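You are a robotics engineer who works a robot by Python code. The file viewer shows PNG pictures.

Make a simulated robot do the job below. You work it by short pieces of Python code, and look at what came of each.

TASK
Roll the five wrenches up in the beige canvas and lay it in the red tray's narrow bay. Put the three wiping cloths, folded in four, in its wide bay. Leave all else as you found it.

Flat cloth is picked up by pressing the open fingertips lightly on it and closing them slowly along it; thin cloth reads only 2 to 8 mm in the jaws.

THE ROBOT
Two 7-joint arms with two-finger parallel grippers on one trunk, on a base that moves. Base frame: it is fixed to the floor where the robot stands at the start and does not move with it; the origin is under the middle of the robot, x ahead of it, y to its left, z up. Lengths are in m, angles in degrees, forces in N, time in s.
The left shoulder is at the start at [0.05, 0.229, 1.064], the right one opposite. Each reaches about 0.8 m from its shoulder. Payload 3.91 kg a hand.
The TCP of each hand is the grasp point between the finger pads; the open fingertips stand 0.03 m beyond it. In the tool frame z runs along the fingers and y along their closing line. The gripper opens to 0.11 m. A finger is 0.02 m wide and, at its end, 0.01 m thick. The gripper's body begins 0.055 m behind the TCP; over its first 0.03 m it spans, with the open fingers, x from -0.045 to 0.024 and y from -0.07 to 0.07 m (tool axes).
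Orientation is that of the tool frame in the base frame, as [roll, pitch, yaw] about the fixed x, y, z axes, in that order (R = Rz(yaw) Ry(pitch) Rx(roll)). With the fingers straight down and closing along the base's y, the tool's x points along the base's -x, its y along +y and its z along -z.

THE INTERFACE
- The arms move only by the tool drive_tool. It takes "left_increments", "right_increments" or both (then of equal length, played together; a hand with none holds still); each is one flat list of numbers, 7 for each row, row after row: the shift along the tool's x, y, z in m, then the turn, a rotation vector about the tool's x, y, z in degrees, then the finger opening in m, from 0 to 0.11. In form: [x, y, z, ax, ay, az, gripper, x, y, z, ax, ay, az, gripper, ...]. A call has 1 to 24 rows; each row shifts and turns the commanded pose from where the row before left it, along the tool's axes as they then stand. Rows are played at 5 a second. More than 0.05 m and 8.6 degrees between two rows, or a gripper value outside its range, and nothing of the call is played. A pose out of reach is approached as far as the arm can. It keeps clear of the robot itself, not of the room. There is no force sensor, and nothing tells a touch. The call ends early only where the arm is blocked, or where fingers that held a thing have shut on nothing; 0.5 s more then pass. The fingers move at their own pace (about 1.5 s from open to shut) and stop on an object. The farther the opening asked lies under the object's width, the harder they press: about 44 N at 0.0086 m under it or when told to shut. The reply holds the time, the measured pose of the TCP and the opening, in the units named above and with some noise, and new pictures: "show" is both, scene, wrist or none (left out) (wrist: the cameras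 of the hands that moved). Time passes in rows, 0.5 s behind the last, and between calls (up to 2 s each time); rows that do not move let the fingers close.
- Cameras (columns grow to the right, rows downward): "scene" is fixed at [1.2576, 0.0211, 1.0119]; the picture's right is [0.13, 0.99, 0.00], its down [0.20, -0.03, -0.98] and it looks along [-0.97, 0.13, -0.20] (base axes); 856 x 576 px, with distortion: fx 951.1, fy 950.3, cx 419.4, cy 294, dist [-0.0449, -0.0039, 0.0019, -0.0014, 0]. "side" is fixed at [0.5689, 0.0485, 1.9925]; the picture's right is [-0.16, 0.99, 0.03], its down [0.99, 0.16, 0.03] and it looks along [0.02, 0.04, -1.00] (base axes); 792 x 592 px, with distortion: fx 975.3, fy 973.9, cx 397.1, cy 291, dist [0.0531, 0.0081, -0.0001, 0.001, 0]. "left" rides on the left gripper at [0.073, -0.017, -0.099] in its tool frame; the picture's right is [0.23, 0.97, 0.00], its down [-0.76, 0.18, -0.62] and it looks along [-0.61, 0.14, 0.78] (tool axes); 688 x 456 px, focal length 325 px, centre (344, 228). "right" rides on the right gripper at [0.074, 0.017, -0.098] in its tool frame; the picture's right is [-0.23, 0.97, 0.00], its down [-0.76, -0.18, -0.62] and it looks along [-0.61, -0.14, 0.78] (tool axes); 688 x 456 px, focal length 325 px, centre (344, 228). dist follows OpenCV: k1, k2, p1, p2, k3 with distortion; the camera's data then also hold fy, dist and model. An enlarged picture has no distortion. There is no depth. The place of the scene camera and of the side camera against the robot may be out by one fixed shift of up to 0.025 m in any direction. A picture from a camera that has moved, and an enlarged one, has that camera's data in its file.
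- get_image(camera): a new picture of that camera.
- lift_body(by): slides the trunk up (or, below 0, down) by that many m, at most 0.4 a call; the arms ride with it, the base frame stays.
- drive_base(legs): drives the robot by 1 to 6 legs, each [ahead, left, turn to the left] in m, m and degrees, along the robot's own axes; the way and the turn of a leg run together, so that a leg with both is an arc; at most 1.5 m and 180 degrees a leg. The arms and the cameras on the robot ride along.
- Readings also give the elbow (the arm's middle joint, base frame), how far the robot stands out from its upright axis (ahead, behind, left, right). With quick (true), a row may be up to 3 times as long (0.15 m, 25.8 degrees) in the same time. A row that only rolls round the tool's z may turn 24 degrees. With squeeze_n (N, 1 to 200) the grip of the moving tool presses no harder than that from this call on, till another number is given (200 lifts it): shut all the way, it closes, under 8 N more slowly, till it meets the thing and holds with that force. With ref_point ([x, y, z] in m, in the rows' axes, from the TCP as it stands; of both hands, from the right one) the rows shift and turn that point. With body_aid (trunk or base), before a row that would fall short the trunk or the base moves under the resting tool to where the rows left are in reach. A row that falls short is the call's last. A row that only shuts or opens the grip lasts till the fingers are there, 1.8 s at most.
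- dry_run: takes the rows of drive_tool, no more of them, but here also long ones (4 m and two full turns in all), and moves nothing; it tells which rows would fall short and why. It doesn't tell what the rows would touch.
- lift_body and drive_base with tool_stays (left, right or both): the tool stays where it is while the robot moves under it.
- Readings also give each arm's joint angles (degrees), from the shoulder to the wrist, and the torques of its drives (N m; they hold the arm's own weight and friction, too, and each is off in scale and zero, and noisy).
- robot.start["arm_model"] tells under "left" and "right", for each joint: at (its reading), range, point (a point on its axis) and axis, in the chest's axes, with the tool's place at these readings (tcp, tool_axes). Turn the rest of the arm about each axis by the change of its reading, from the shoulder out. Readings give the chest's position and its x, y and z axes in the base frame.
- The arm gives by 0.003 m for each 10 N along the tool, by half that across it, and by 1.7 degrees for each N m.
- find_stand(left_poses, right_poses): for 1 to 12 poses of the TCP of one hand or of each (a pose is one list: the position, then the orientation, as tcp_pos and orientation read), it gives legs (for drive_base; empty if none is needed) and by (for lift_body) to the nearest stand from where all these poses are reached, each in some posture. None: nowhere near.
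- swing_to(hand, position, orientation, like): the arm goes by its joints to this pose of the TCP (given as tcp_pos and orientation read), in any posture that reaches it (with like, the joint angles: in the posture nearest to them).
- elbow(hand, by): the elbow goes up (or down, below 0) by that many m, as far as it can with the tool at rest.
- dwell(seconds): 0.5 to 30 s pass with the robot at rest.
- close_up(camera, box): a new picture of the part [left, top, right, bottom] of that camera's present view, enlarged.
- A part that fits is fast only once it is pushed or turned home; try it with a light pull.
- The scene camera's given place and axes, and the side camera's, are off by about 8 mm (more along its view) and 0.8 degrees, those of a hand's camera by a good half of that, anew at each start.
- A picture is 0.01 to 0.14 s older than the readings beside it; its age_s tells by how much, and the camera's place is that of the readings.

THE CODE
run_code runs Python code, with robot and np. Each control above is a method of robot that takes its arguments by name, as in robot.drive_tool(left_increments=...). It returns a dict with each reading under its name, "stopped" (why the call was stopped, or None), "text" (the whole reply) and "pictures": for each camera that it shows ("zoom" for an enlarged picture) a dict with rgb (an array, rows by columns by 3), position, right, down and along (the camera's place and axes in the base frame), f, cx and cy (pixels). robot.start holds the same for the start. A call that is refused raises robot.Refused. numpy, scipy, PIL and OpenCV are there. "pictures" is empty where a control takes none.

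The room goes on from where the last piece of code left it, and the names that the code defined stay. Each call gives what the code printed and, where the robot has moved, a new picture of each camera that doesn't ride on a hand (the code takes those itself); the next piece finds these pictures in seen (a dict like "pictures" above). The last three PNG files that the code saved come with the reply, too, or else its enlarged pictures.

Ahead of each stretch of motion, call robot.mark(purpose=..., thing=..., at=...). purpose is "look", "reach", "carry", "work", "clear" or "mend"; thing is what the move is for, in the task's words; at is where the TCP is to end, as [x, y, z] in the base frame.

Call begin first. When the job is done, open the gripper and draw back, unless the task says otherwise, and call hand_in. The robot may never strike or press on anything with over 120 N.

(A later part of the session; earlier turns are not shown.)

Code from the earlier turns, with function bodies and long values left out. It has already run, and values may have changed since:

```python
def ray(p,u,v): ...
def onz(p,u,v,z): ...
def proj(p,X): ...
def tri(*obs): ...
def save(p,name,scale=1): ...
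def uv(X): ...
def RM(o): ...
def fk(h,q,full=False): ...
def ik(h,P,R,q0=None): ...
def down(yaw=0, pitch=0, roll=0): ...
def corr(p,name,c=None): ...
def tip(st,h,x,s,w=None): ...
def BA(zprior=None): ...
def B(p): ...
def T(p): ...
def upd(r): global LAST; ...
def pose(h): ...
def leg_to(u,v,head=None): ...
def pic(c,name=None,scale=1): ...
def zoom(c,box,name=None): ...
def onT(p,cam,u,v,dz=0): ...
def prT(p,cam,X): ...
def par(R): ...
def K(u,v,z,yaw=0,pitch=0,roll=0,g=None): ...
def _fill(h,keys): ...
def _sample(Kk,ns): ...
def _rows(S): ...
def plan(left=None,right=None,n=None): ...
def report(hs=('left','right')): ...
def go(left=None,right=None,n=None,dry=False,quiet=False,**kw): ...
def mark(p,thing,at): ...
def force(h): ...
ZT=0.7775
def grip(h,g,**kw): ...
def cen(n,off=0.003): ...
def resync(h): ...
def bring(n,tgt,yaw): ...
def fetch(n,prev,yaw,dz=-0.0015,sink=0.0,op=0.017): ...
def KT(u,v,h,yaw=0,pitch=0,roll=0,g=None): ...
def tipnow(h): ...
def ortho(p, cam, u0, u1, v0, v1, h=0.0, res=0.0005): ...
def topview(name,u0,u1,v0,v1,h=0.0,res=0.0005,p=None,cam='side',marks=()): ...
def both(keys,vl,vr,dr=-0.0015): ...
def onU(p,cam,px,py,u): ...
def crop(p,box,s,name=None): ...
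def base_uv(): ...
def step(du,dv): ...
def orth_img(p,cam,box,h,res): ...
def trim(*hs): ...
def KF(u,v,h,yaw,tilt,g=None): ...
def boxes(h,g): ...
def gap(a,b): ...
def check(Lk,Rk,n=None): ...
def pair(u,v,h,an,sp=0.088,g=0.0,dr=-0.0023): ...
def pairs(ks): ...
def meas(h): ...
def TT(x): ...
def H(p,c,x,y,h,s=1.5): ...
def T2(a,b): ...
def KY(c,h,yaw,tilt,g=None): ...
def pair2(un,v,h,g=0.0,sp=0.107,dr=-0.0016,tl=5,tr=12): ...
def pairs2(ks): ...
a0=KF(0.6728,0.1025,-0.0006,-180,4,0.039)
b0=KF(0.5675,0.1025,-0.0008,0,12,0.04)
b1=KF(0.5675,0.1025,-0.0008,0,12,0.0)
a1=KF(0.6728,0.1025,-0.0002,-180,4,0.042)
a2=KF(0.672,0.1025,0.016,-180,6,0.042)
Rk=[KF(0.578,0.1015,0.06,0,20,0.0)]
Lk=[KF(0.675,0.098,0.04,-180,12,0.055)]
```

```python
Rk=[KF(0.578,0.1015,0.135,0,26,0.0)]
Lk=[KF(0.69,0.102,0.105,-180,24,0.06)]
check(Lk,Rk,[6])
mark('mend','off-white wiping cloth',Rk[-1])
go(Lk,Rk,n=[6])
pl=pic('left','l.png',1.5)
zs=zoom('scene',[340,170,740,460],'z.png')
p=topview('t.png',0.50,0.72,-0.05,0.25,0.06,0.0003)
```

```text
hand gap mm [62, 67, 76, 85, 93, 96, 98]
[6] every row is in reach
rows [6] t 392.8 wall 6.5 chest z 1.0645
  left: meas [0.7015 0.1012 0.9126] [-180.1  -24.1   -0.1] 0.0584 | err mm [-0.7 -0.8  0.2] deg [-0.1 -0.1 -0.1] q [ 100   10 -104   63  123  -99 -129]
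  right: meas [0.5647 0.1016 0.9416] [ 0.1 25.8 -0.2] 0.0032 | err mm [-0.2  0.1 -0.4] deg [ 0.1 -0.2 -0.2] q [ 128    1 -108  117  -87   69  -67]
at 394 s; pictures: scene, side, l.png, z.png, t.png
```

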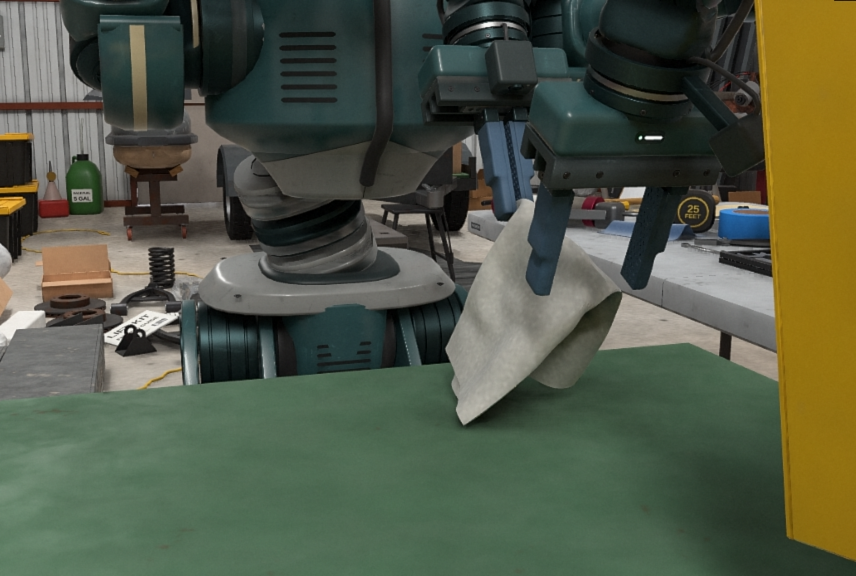

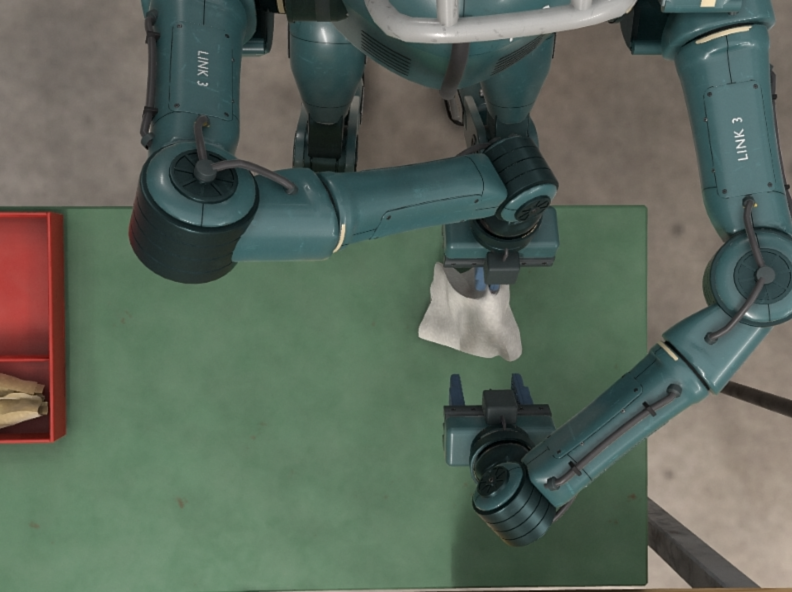

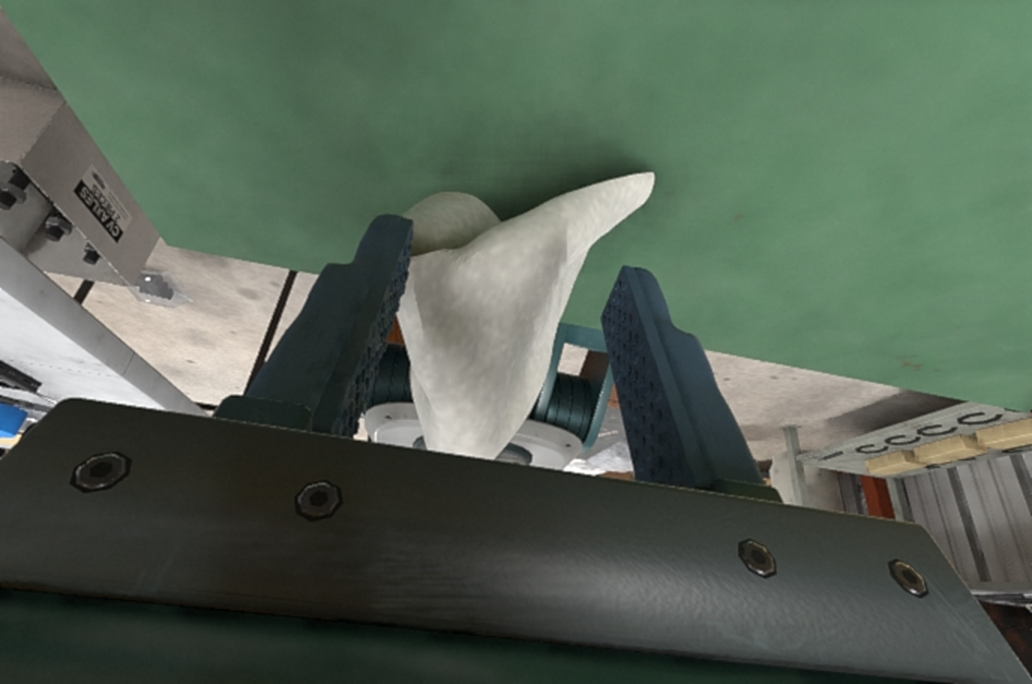

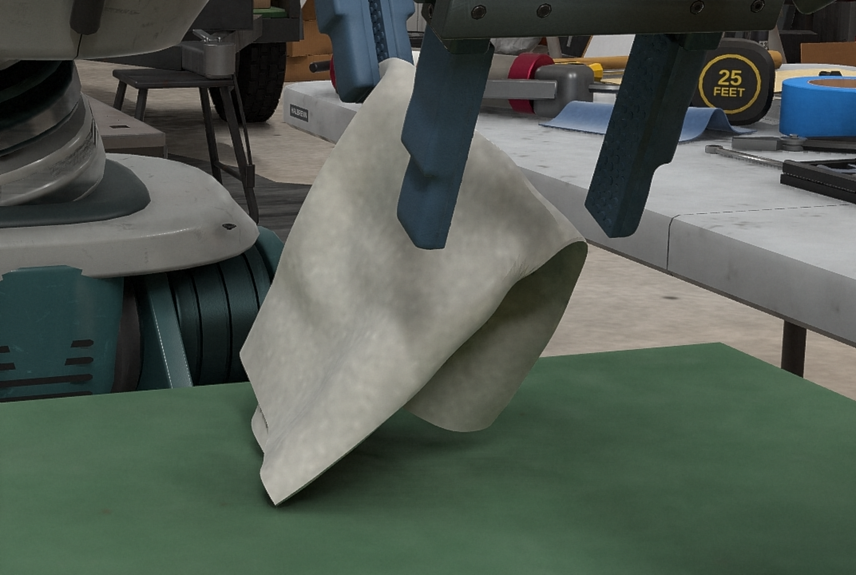

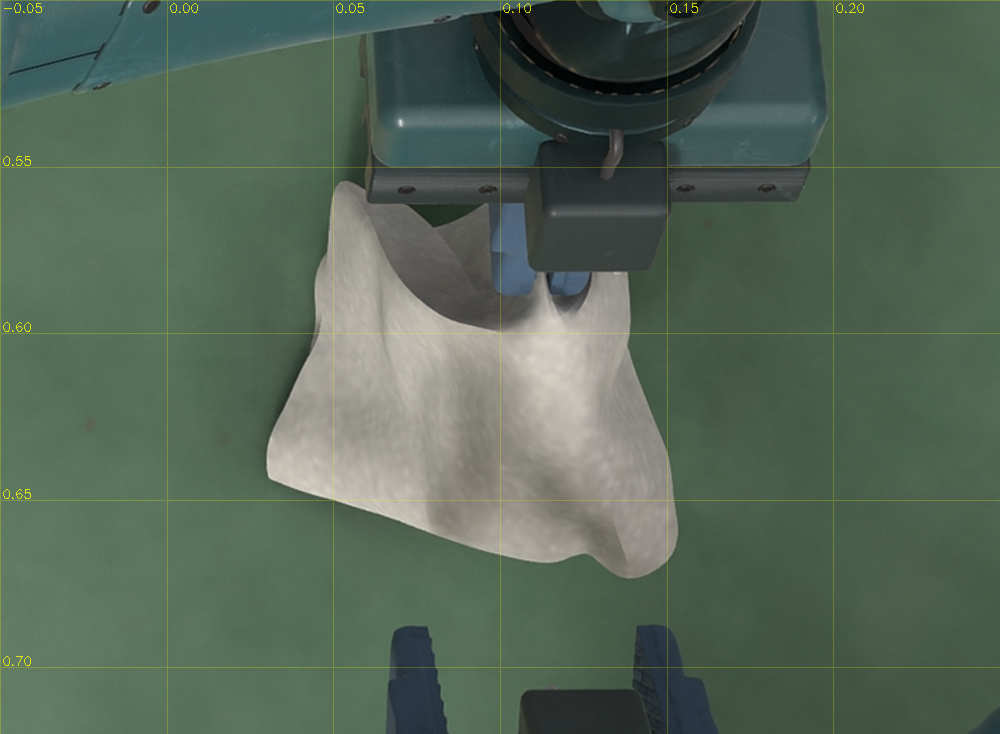

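```python
def fromtop(p,u,v,h): return prT(p,'side',[u,v,ZT+h])
def T3(sxy,uv):
    X,e=tri((corr(zs,'scene'),*sxy),(corr(p,'side'),*fromtop(p,uv[0],uv[1],0.06))); return np.round(TT(X),4),e
print('apex',T3((580,241),(0.671,0.146)))
print('kink',T3((520,275),(0.666,0.125)))
print('-v far corner',T3((276,505),(0.643,0.031)))
X,e=tri((corr(zs,'scene'),276,505),(corr(pl,'left'),653/1.5,173/1.5)); print(TT(X),e)
X,e=tri((corr(zs,'scene'),520,275),(corr(pl,'left'),462/1.5,249/1.5)); print('kink L',TT(X),e)
X,e=tri((corr(zs,'scene'),465,432),(corr(pl,'left'),452/1.5,192/1.5)); print('+v far corner',TT(X),e)
print(tipnow('right'),tipnow('left'))
pr=pic('right','r.png',1.5)
zl=zoom('left',[230,100,460,310],'zl.png')
```

```text
apex (array([0.6675, 0.1401, 0.0956]), [0.0002, 0.0002])
kink (array([0.6633, 0.1206, 0.0839]), [0.0011, 0.0011])
-v far corner (array([0.6473, 0.0351, 0.0024]), [0.0006, 0.0006])
[0.6488 0.0353 0.0028] [0.0002, 0.0002]
kink L [0.6644 0.119  0.0838] [0.0003, 0.0003]
+v far corner [0.6104 0.128  0.0088] [0.002, 0.002]
[0.5777 0.1015 0.1346] [0.6893 0.1012 0.1052]
at 394 s; pictures: r.png, zl.png
```

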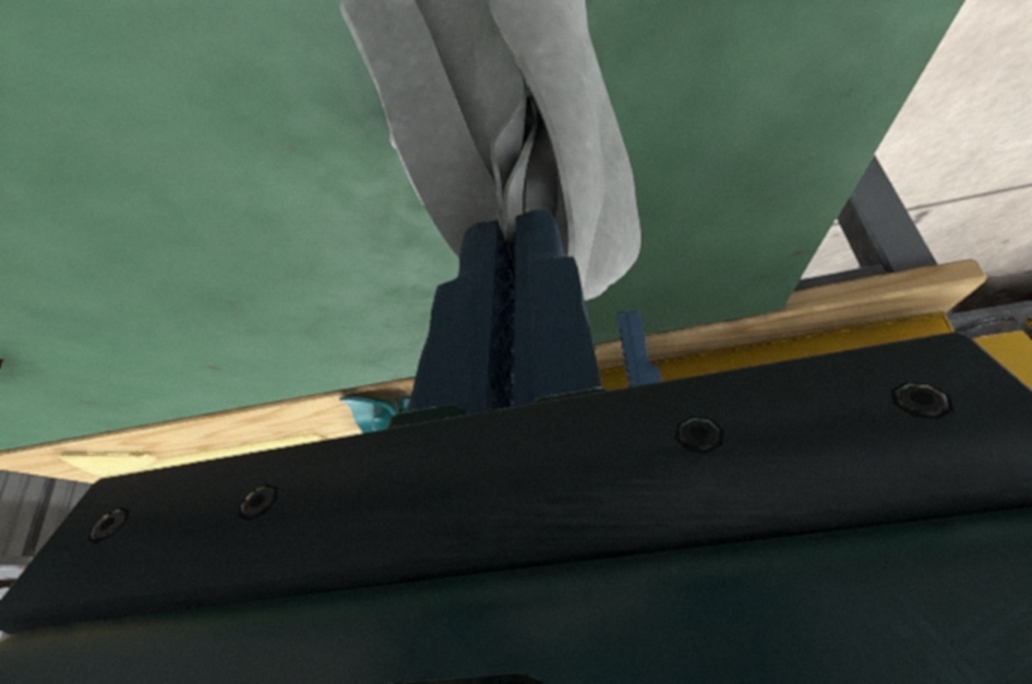

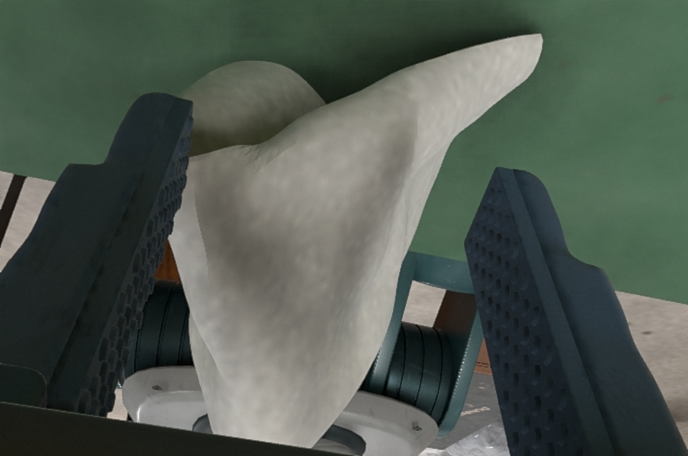

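```python
A=np.array([0.6675,0.137,0.094]); d=np.array([0.814,0.336,-0.474])
zt=np.array([-0.42,-0.33,-0.845]); zt-=d*(zt@d); zt/=np.linalg.norm(zt)
R=np.column_stack([d/np.linalg.norm(d),np.cross(zt,d)/np.linalg.norm(d),zt]); y,p_,r_=par(R); y+=360*round((-170-y)/360); print(zt,y,p_,r_)
P=A-0.018*d
G=P+0.020*zt
Lk=[KT(*(P-0.024*zt+0.012*d),(y-180)/2-0*5,(p_-24)/2,r_/2,0.066),KT(*(P-0.005*zt),y,p_,r_,0.066),KT(*G,y,p_,r_,0.066)]
print(np.round([k[:6] for k in Lk],3))
check(Lk,None,[3,3,3])
mark('reach','off-white wiping cloth',Lk[-1])
go(Lk,n=[3,3,3])
pl=pic('left','l.png',1.5)
zs=zoom('scene',[400,170,740,450],'z.png')
p=topview('t.png',0.50,0.72,-0.05,0.25,0.08,0.0003)
```

```text
[-0.3781 -0.313  -0.8712] -159.28338755980027 -23.46165874939607 -18.23921984540908
[[   0.684    0.147    0.925 -169.642  -23.731   -9.12 ]
 [   0.666    0.142    0.913 -159.283  -23.462  -18.239]
 [   0.657    0.134    0.891 -159.283  -23.462  -18.239]]
hand gap mm [98, 93, 86, 81, 75, 70, 65, 65, 65, 65]
[3, 3, 3] every row is in reach
rows [3, 3, 3] t 396.2 wall 6.9 chest z 1.0635
  left: meas [0.6566 0.1341 0.8911] [-159.3  -23.5  -18.2] 0.0644 | err mm [-0.   0.  -0.1] deg [-0. -0.  0.] q [  98   31 -103   88  127  -80 -105]
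at 396 s; pictures: scene, side, l.png, z.png, t.png
```

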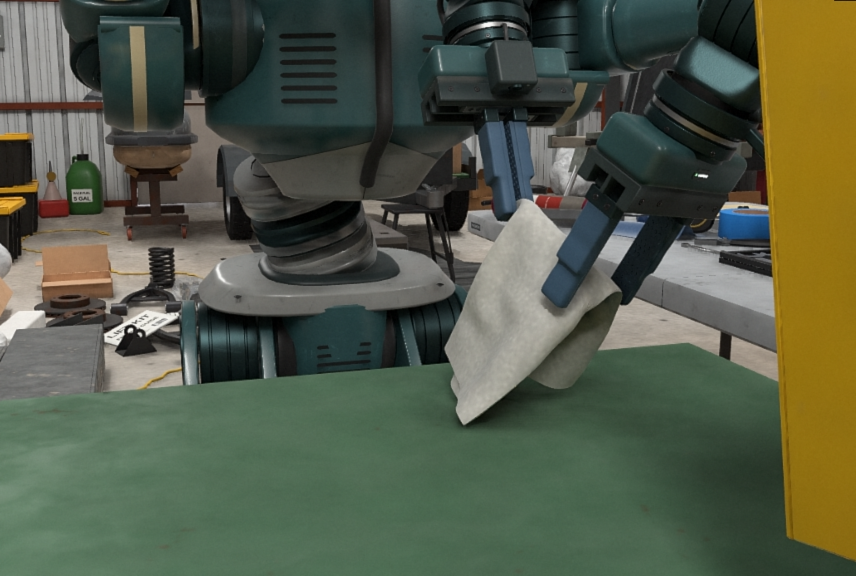

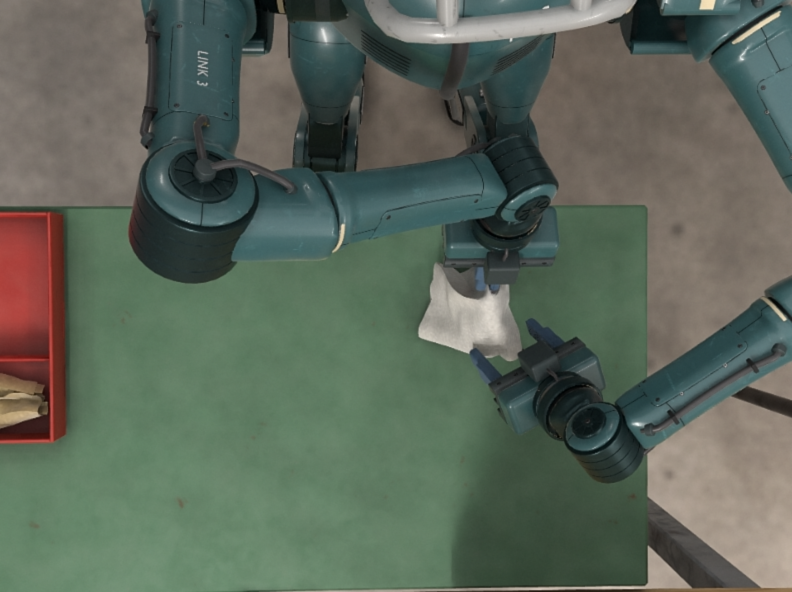

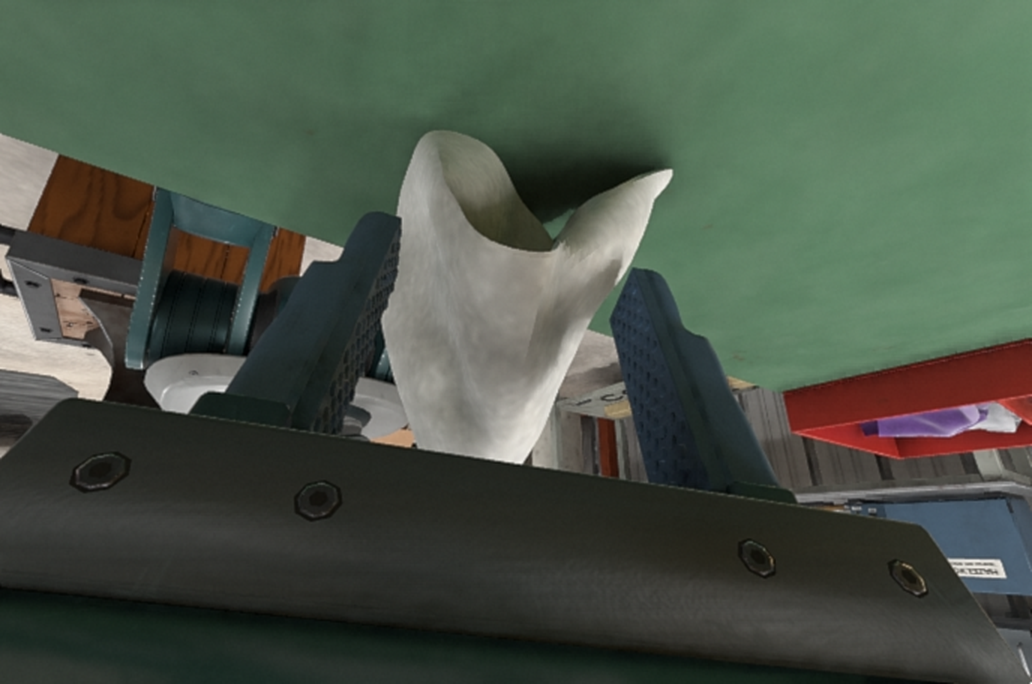

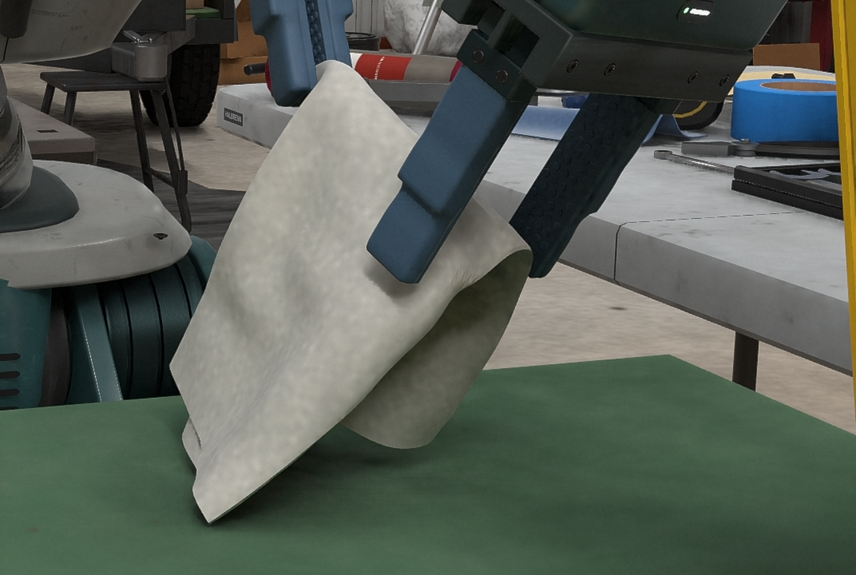

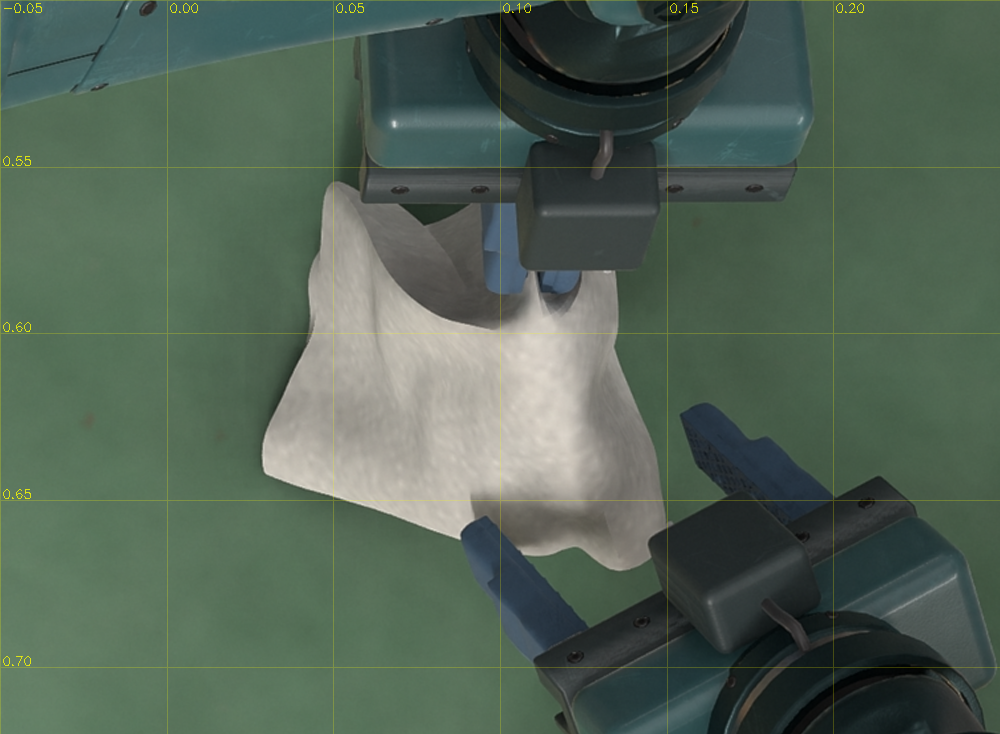

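```python
G2=G+0.003*zt-0.003*d
go([KT(*G2,y,p_,r_,0.05),KT(*(G2+0.001*zt),y,p_,r_,0.0)],n=[2,7])
pl=pic('left','l.png',1.5)
zs=zoom('scene',[400,170,740,450],'z.png')
p=topview('t.png',0.50,0.72,-0.05,0.25,0.08,0.0003)
print(tipnow('left'),tipnow('right'))
```

```text
rows [2, 7] t 400.0 wall 12.4 chest z 1.0635
  left: meas [0.6529 0.1318 0.8891] [-159.4  -23.5  -18.3] 0.0046 | err mm [ 0.2 -0.1 -0.1] deg [-0.1 -0.  -0. ] q [  98   31 -103   88  127  -80 -105]
[0.6415 0.1224 0.083 ] [0.5777 0.1015 0.1346]
at 400 s; pictures: scene, side, l.png, z.png, t.png
```

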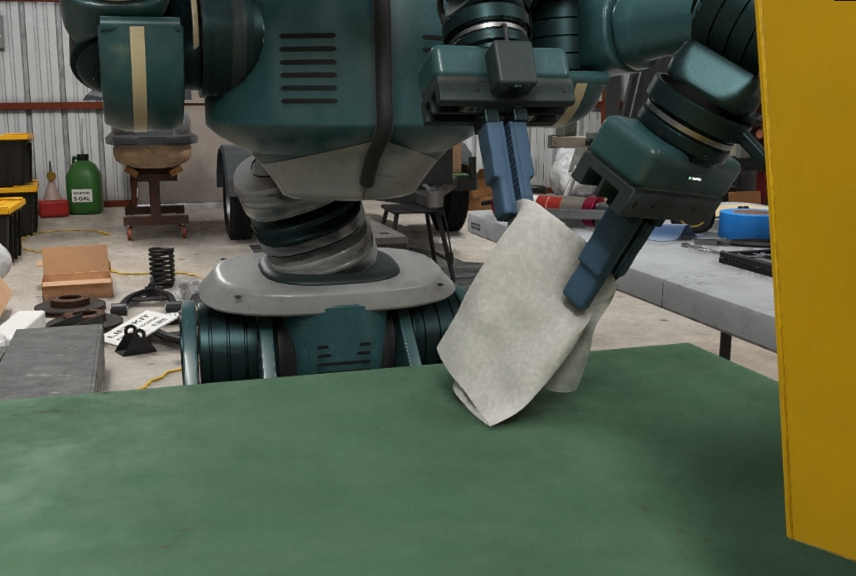

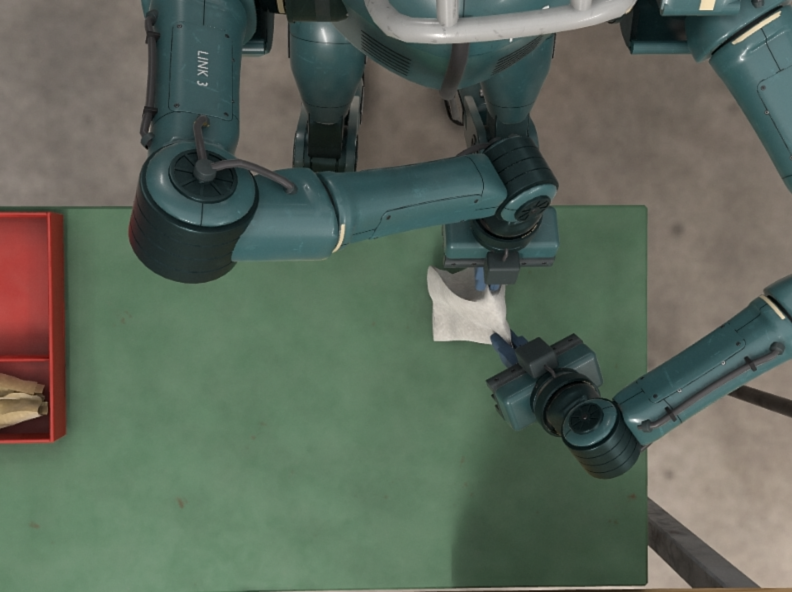

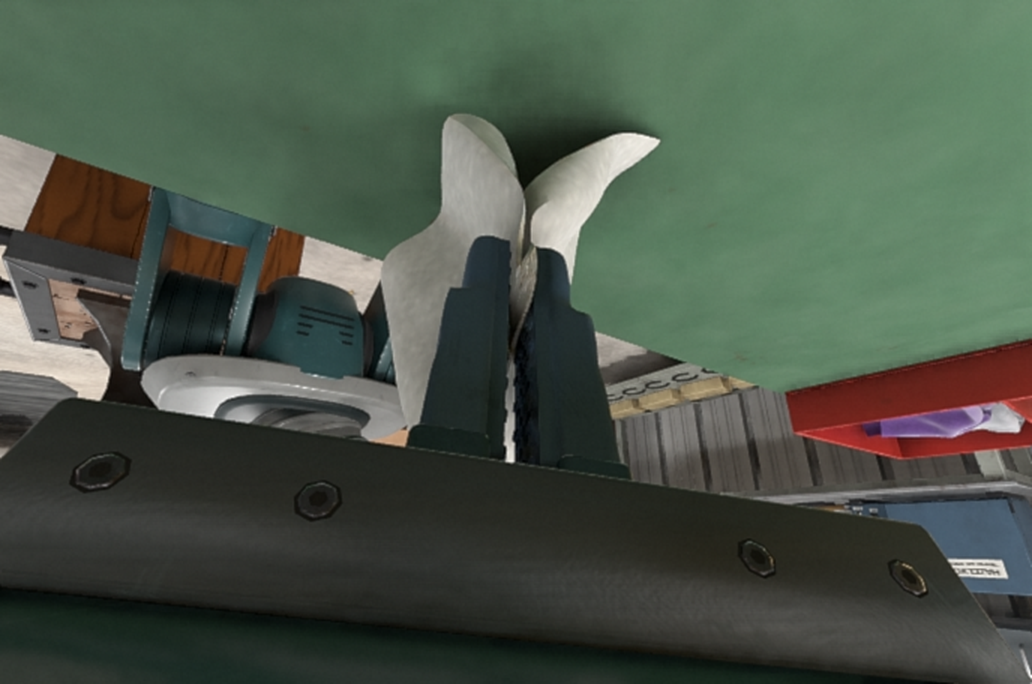

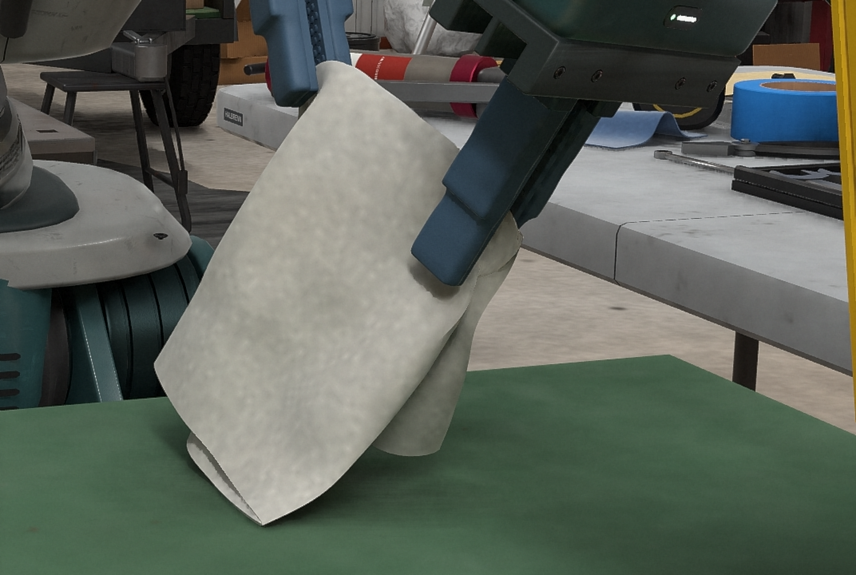

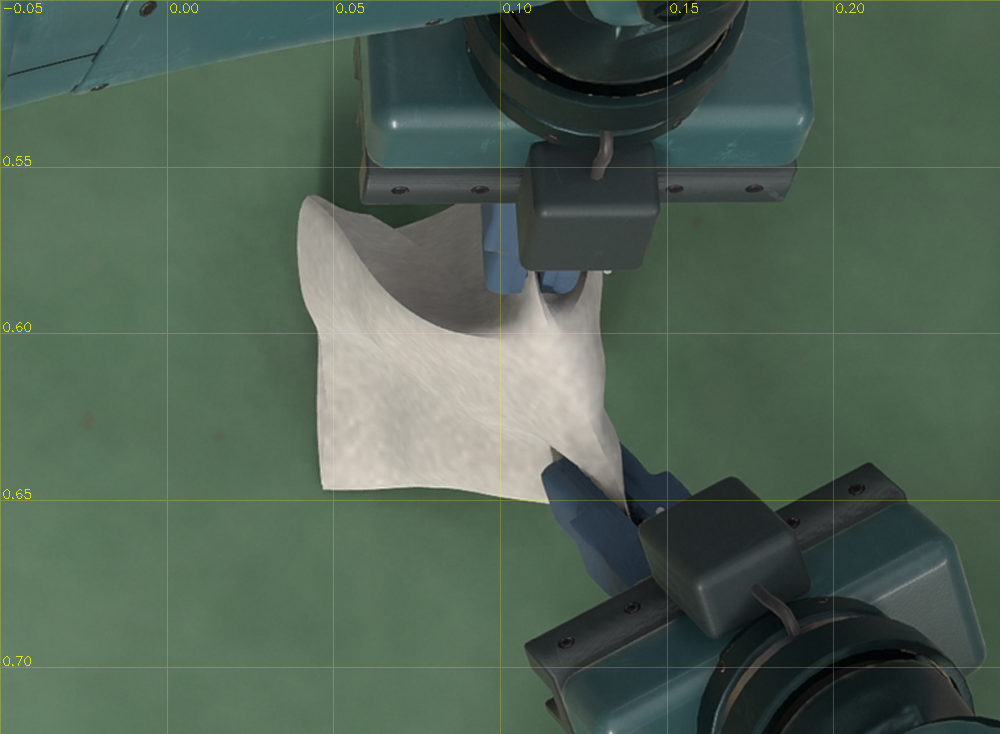

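```python
def pair3(uc,v,h,g=0.0,sp=0.088,dl=-0.006):
    return KF(uc+sp/2,v,h+dl,-180,12,g),KF(uc-sp/2,v,h-0.0023,0,12,g)
def pairs3(ks):
    z=[pair3(*k) for k in ks]; return [a for a,b in z],[b for a,b in z]
a,b=pair3(0.592,0.085,0.19)
Lk=[KT(0.643,0.108,0.132,-169,-18,-9,0.0),a]
Rk=[KF(0.563,0.097,0.163,0,19,0.0),b]
check(Lk,Rk,[4,4])
mark('carry','off-white wiping cloth',a)
go(Lk,Rk,n=[4,4])
pl=pic('left','l.png',1.5);pr=pic('right','r.png',1.5)
zs=zoom('scene',[360,100,700,400],'z.png')
```

```text
hand gap mm [62, 62, 63, 61, 57, 51, 44, 39, 36]
[4, 4] every row is in reach
rows [4, 4] t 402.6 wall 11.3 chest z 1.0649
  left: meas [0.6417 0.0849 0.9931] [-180.1  -12.1    0. ] 0.0038 | err mm [-0.6 -0.1 -0.2] deg [-0.1 -0.1  0. ] q [ 113   17 -100   87  123  -93 -112]
  right: meas [0.5421 0.0849 0.9972] [ 0.  11.9 -0.1] 0.0032 | err mm [ 0.3 -0.1  0.2] deg [ 0.  -0.1 -0.1] q [ 128    9 -100  113  -68   76  -81]
at 404 s; pictures: scene, side, l.png, r.png, z.png
```

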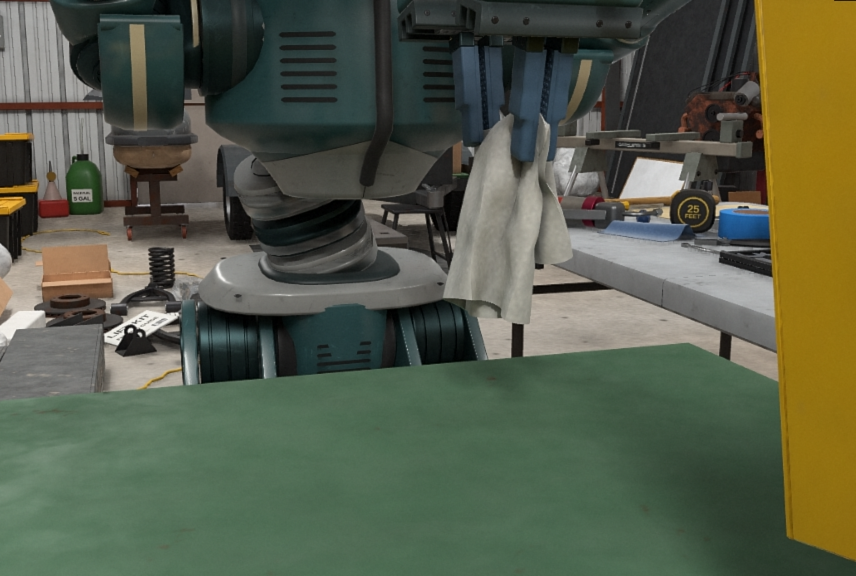

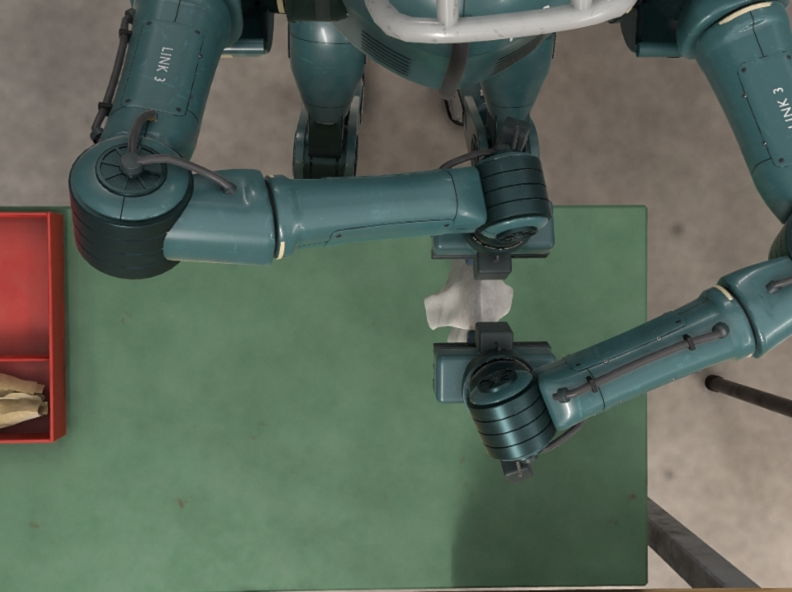

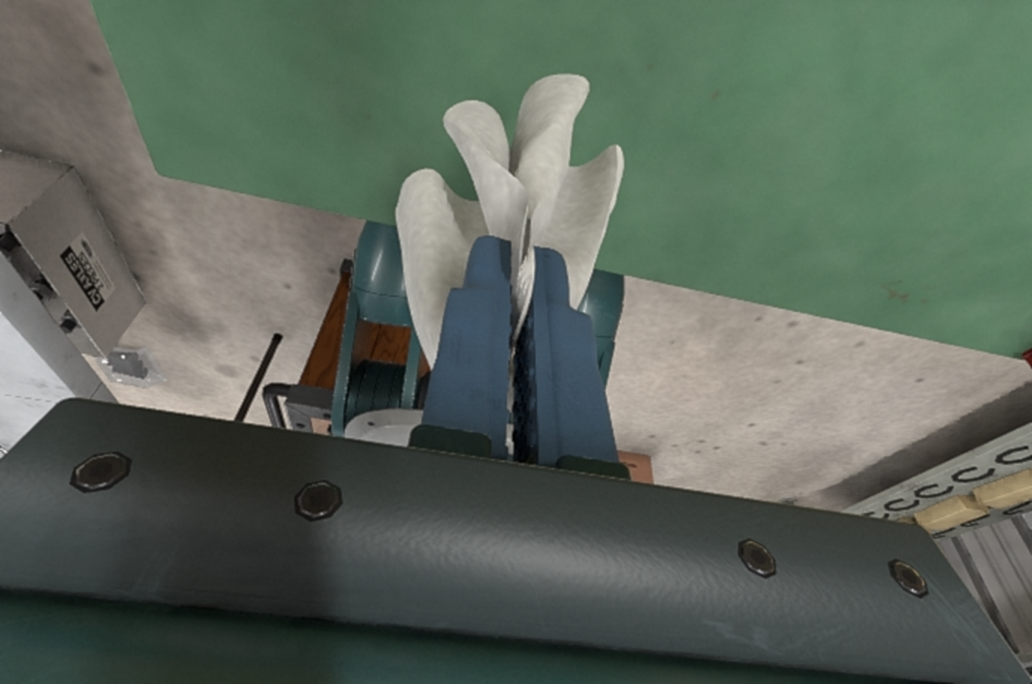

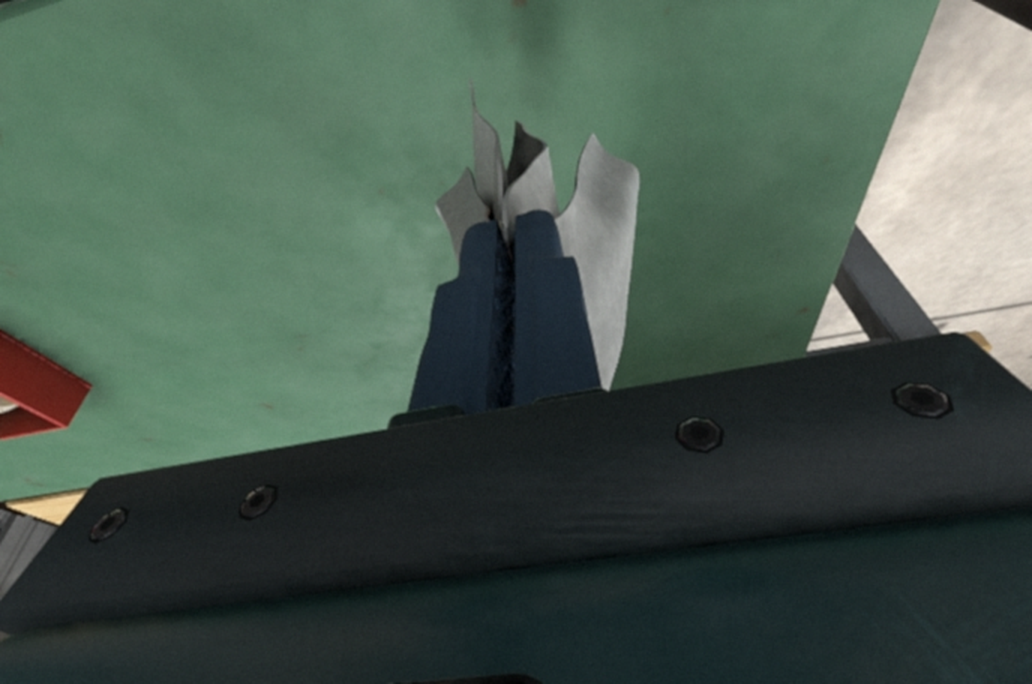

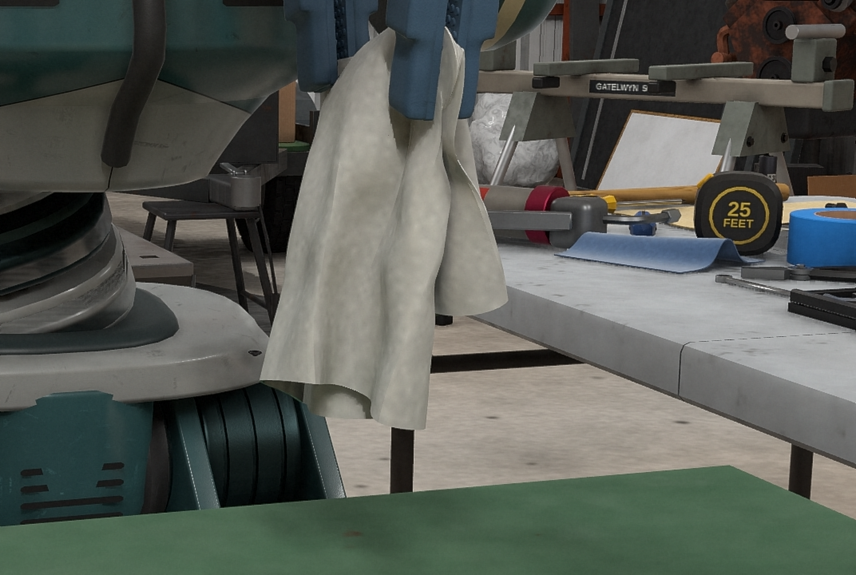

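```python
def TR(*o):
    X,e=tri(*o); return np.round(TT(X),4),e
Z=corr(zs,'scene'); L=corr(pl,'left'); Rr=corr(pr,'right')
print('-v far',TR((Z,415,429),(L,565/1.5,74/1.5)))
print('+v far',TR((Z,495,308),(L,470/1.5,100/1.5)))
print('-v bulge',TR((Z,261,380),(L,620/1.5,147/1.5)))
print('near corners on u=0.54',[np.round(onU(pr,'right',x/1.5,y/1.5,0.54),3) for x,y in [(472,84),(517,122),(594,134),(468,168)]])
zr=zoom('right',[260,40,460,200],'zr.png')
zl=zoom('left',[240,30,460,220],'zl.png')
p=topview('t.png',0.50,0.68,-0.02,0.18,0.10,0.00025)
```

```text
-v far (array([0.651 , 0.0756, 0.0738]), [0.0018, 0.0018])
+v far (array([0.6485, 0.1095, 0.1155]), [0.0005, 0.0005])
-v bulge (array([0.6261, 0.0348, 0.085 ]), [0.0082, 0.0082])
near corners on u=0.54 [array([0.54 , 0.073, 0.095]), array([0.54 , 0.09 , 0.135]), array([0.54 , 0.114, 0.154]), array([0.54 , 0.072, 0.156])]
at 404 s; pictures: zr.png, zl.png, t.png
```

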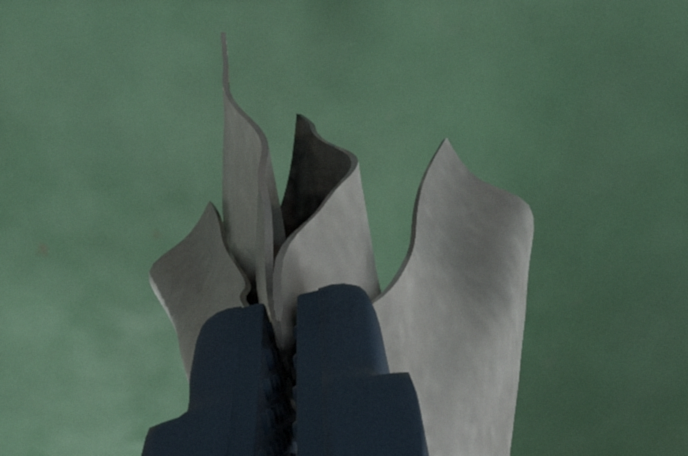

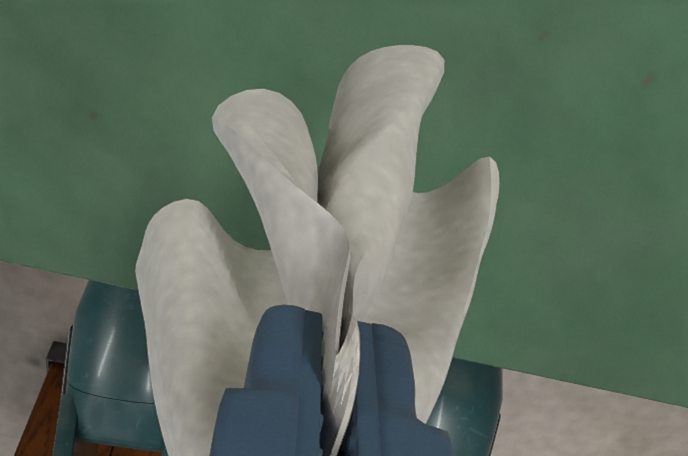

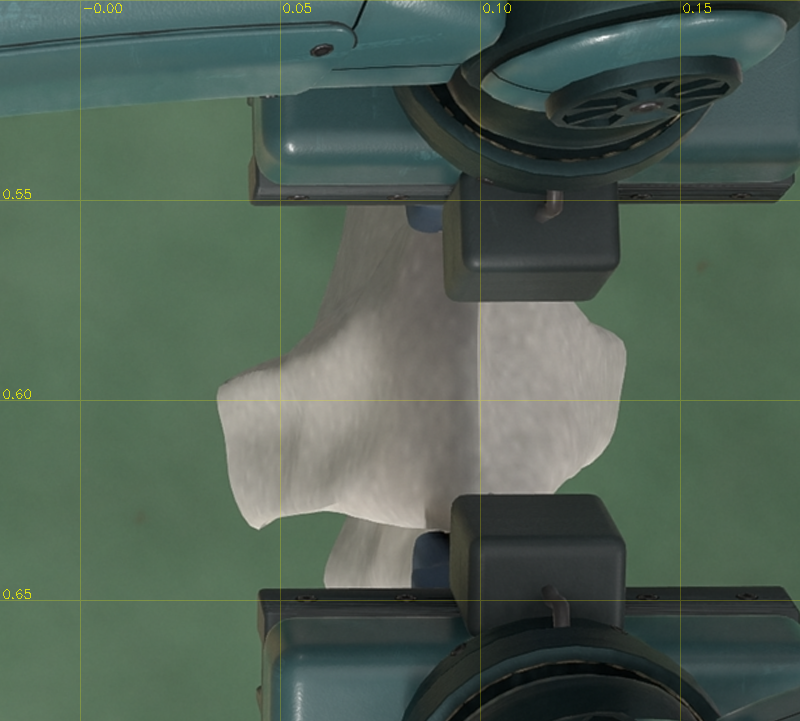

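```python
def pair3(uc,v,h,g=0.0,sp=0.091,dl=-0.010,tl=-2,tr=14):
    return KF(uc+sp/2,v,h+dl,-180,tl,g),KF(uc-sp/2,v,h-0.0023,0,tr,g)
a,b=pair3(0.583,0.075,0.19)
check([a],[b],[4])
go([a],[b],n=[4])
pl=pic('left','l.png',1.5);pr=pic('right','r.png',1.5)
zs=zoom('scene',[360,100,700,400],'z.png')
```

```text
hand gap mm [36, 33, 29, 23, 19]
[4] every row is in reach
rows [4] t 404.8 wall 6.6 chest z 1.0648
  left: meas [0.6274 0.0749 0.9896] [-180.2    2.    -0.2] 0.0038 | err mm [-0.1 -0.1 -0.4] deg [-0.2 -0.  -0.2] q [ 118   19 -101  100  114  -84 -103]
  right: meas [0.5299 0.075  0.9964] [ 0.  13.9 -0.2] 0.0032 | err mm [-0.4  0.  -0.4] deg [ 0.  -0.1 -0.2] q [ 130   11 -100  117  -69   75  -78]
at 406 s; pictures: scene, side, l.png, r.png, z.png
```

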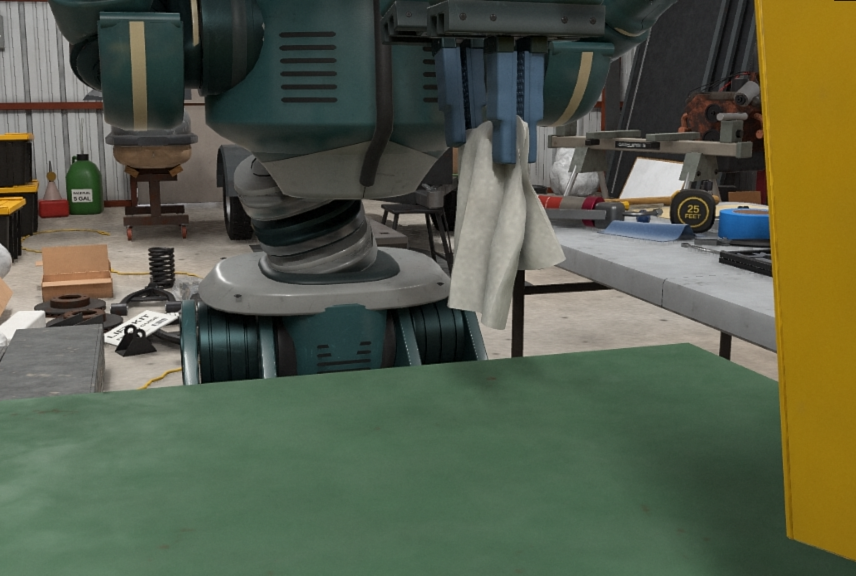

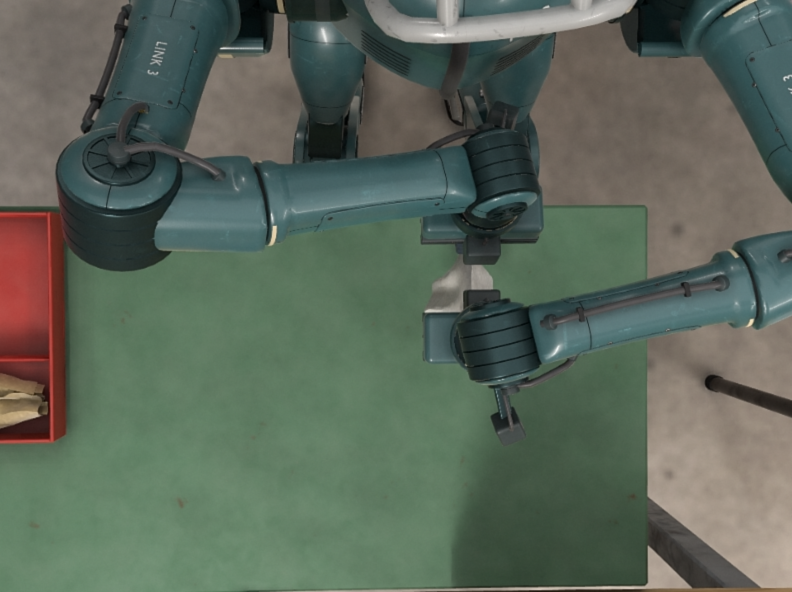

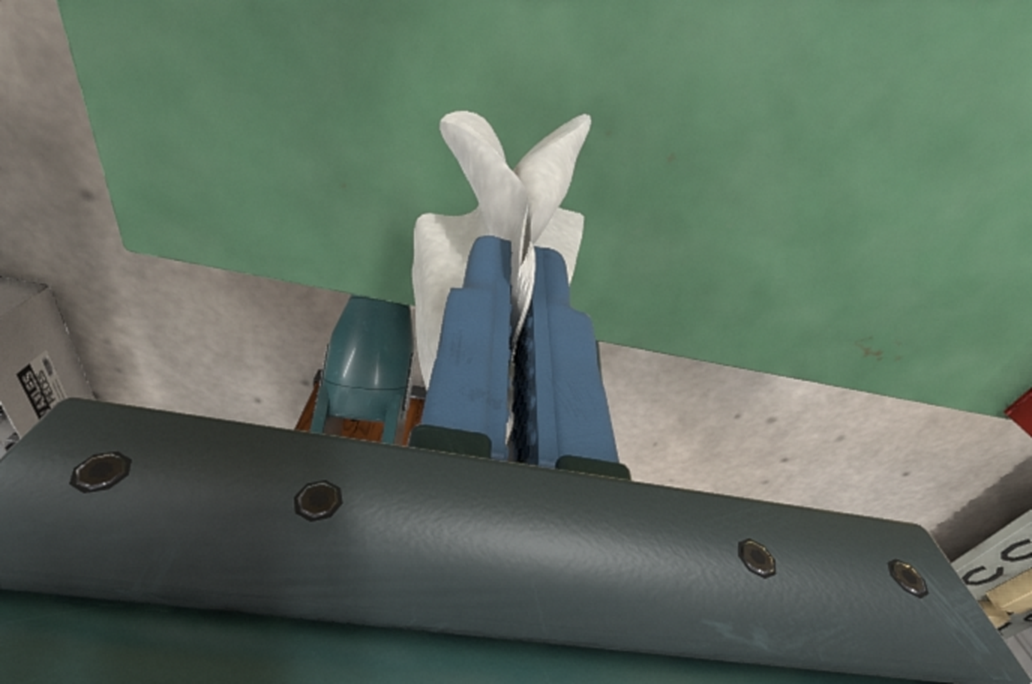

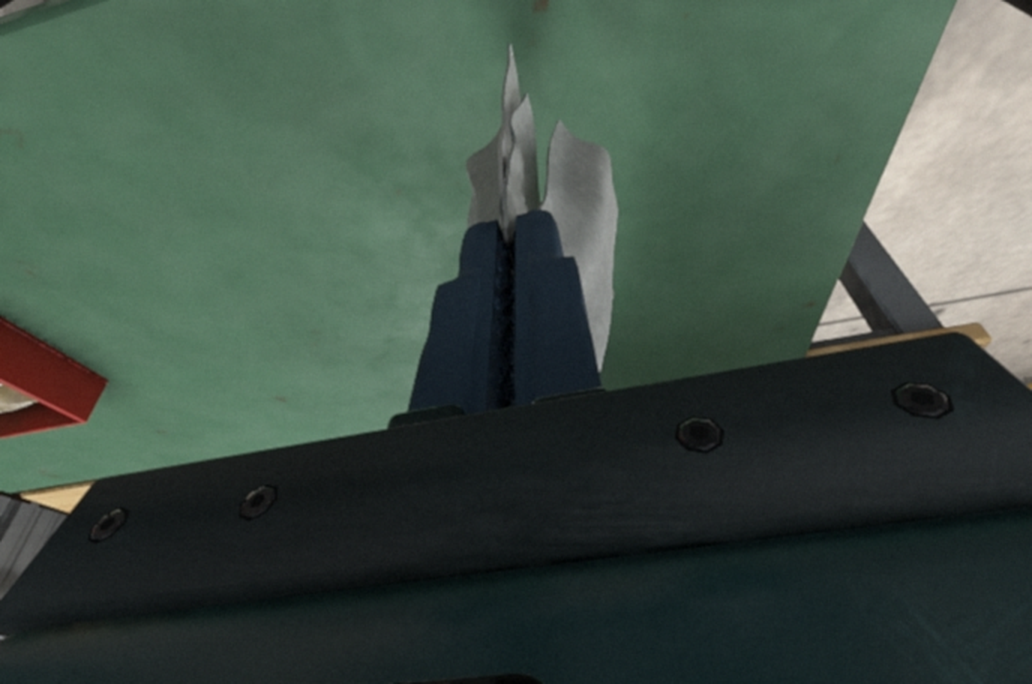

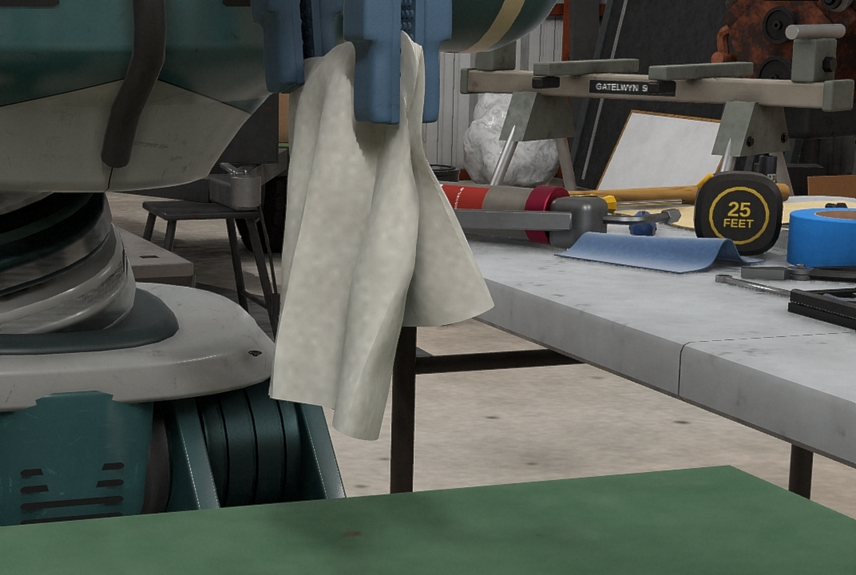

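```python
Z=corr(zs,'scene'); L=corr(pl,'left')
print('-v far',TR((Z,365,440),(L,589/1.5,115/1.5)),'+v far',TR((Z,494,306),(L,442/1.5,120/1.5)))
mark('carry','off-white wiping cloth',pair3(0.583,-0.385,0.19)[0])
step(0.0,-0.46)
pl=pic('left','l.png',1.5);pr=pic('right','r.png',1.5)
print(tipnow('left'),tipnow('right'))
```

```text
-v far (array([0.6584, 0.0513, 0.0736]), [0.0037, 0.0037]) +v far (array([0.6499, 0.108 , 0.1166]), [0.0002, 0.0002])
base (array([ 0.2189, -0.4035]), np.float64(9.427470764931524)) None [0.51, 0.3, 0.37, 0.33]
  left: meas [ 0.6273 -0.381   0.99  ] [-180.2    1.9   -0.2] 0.0038 | err mm [-0.1 -0.1 -0.4] deg [-0.2 -0.  -0.2] q [ 118   19 -101  100  114  -84 -103]
  right: meas [ 0.53   -0.3812  0.9963] [ 0.  13.8 -0.2] 0.0032 | err mm [-0.4  0.  -0.4] deg [ 0.  -0.1 -0.2] q [ 130   11 -100  117  -69   75  -78]
[ 0.6283 -0.3811  0.18  ] [ 0.5372 -0.3813  0.1872]
at 411 s; pictures: scene, side, l.png, r.png
```

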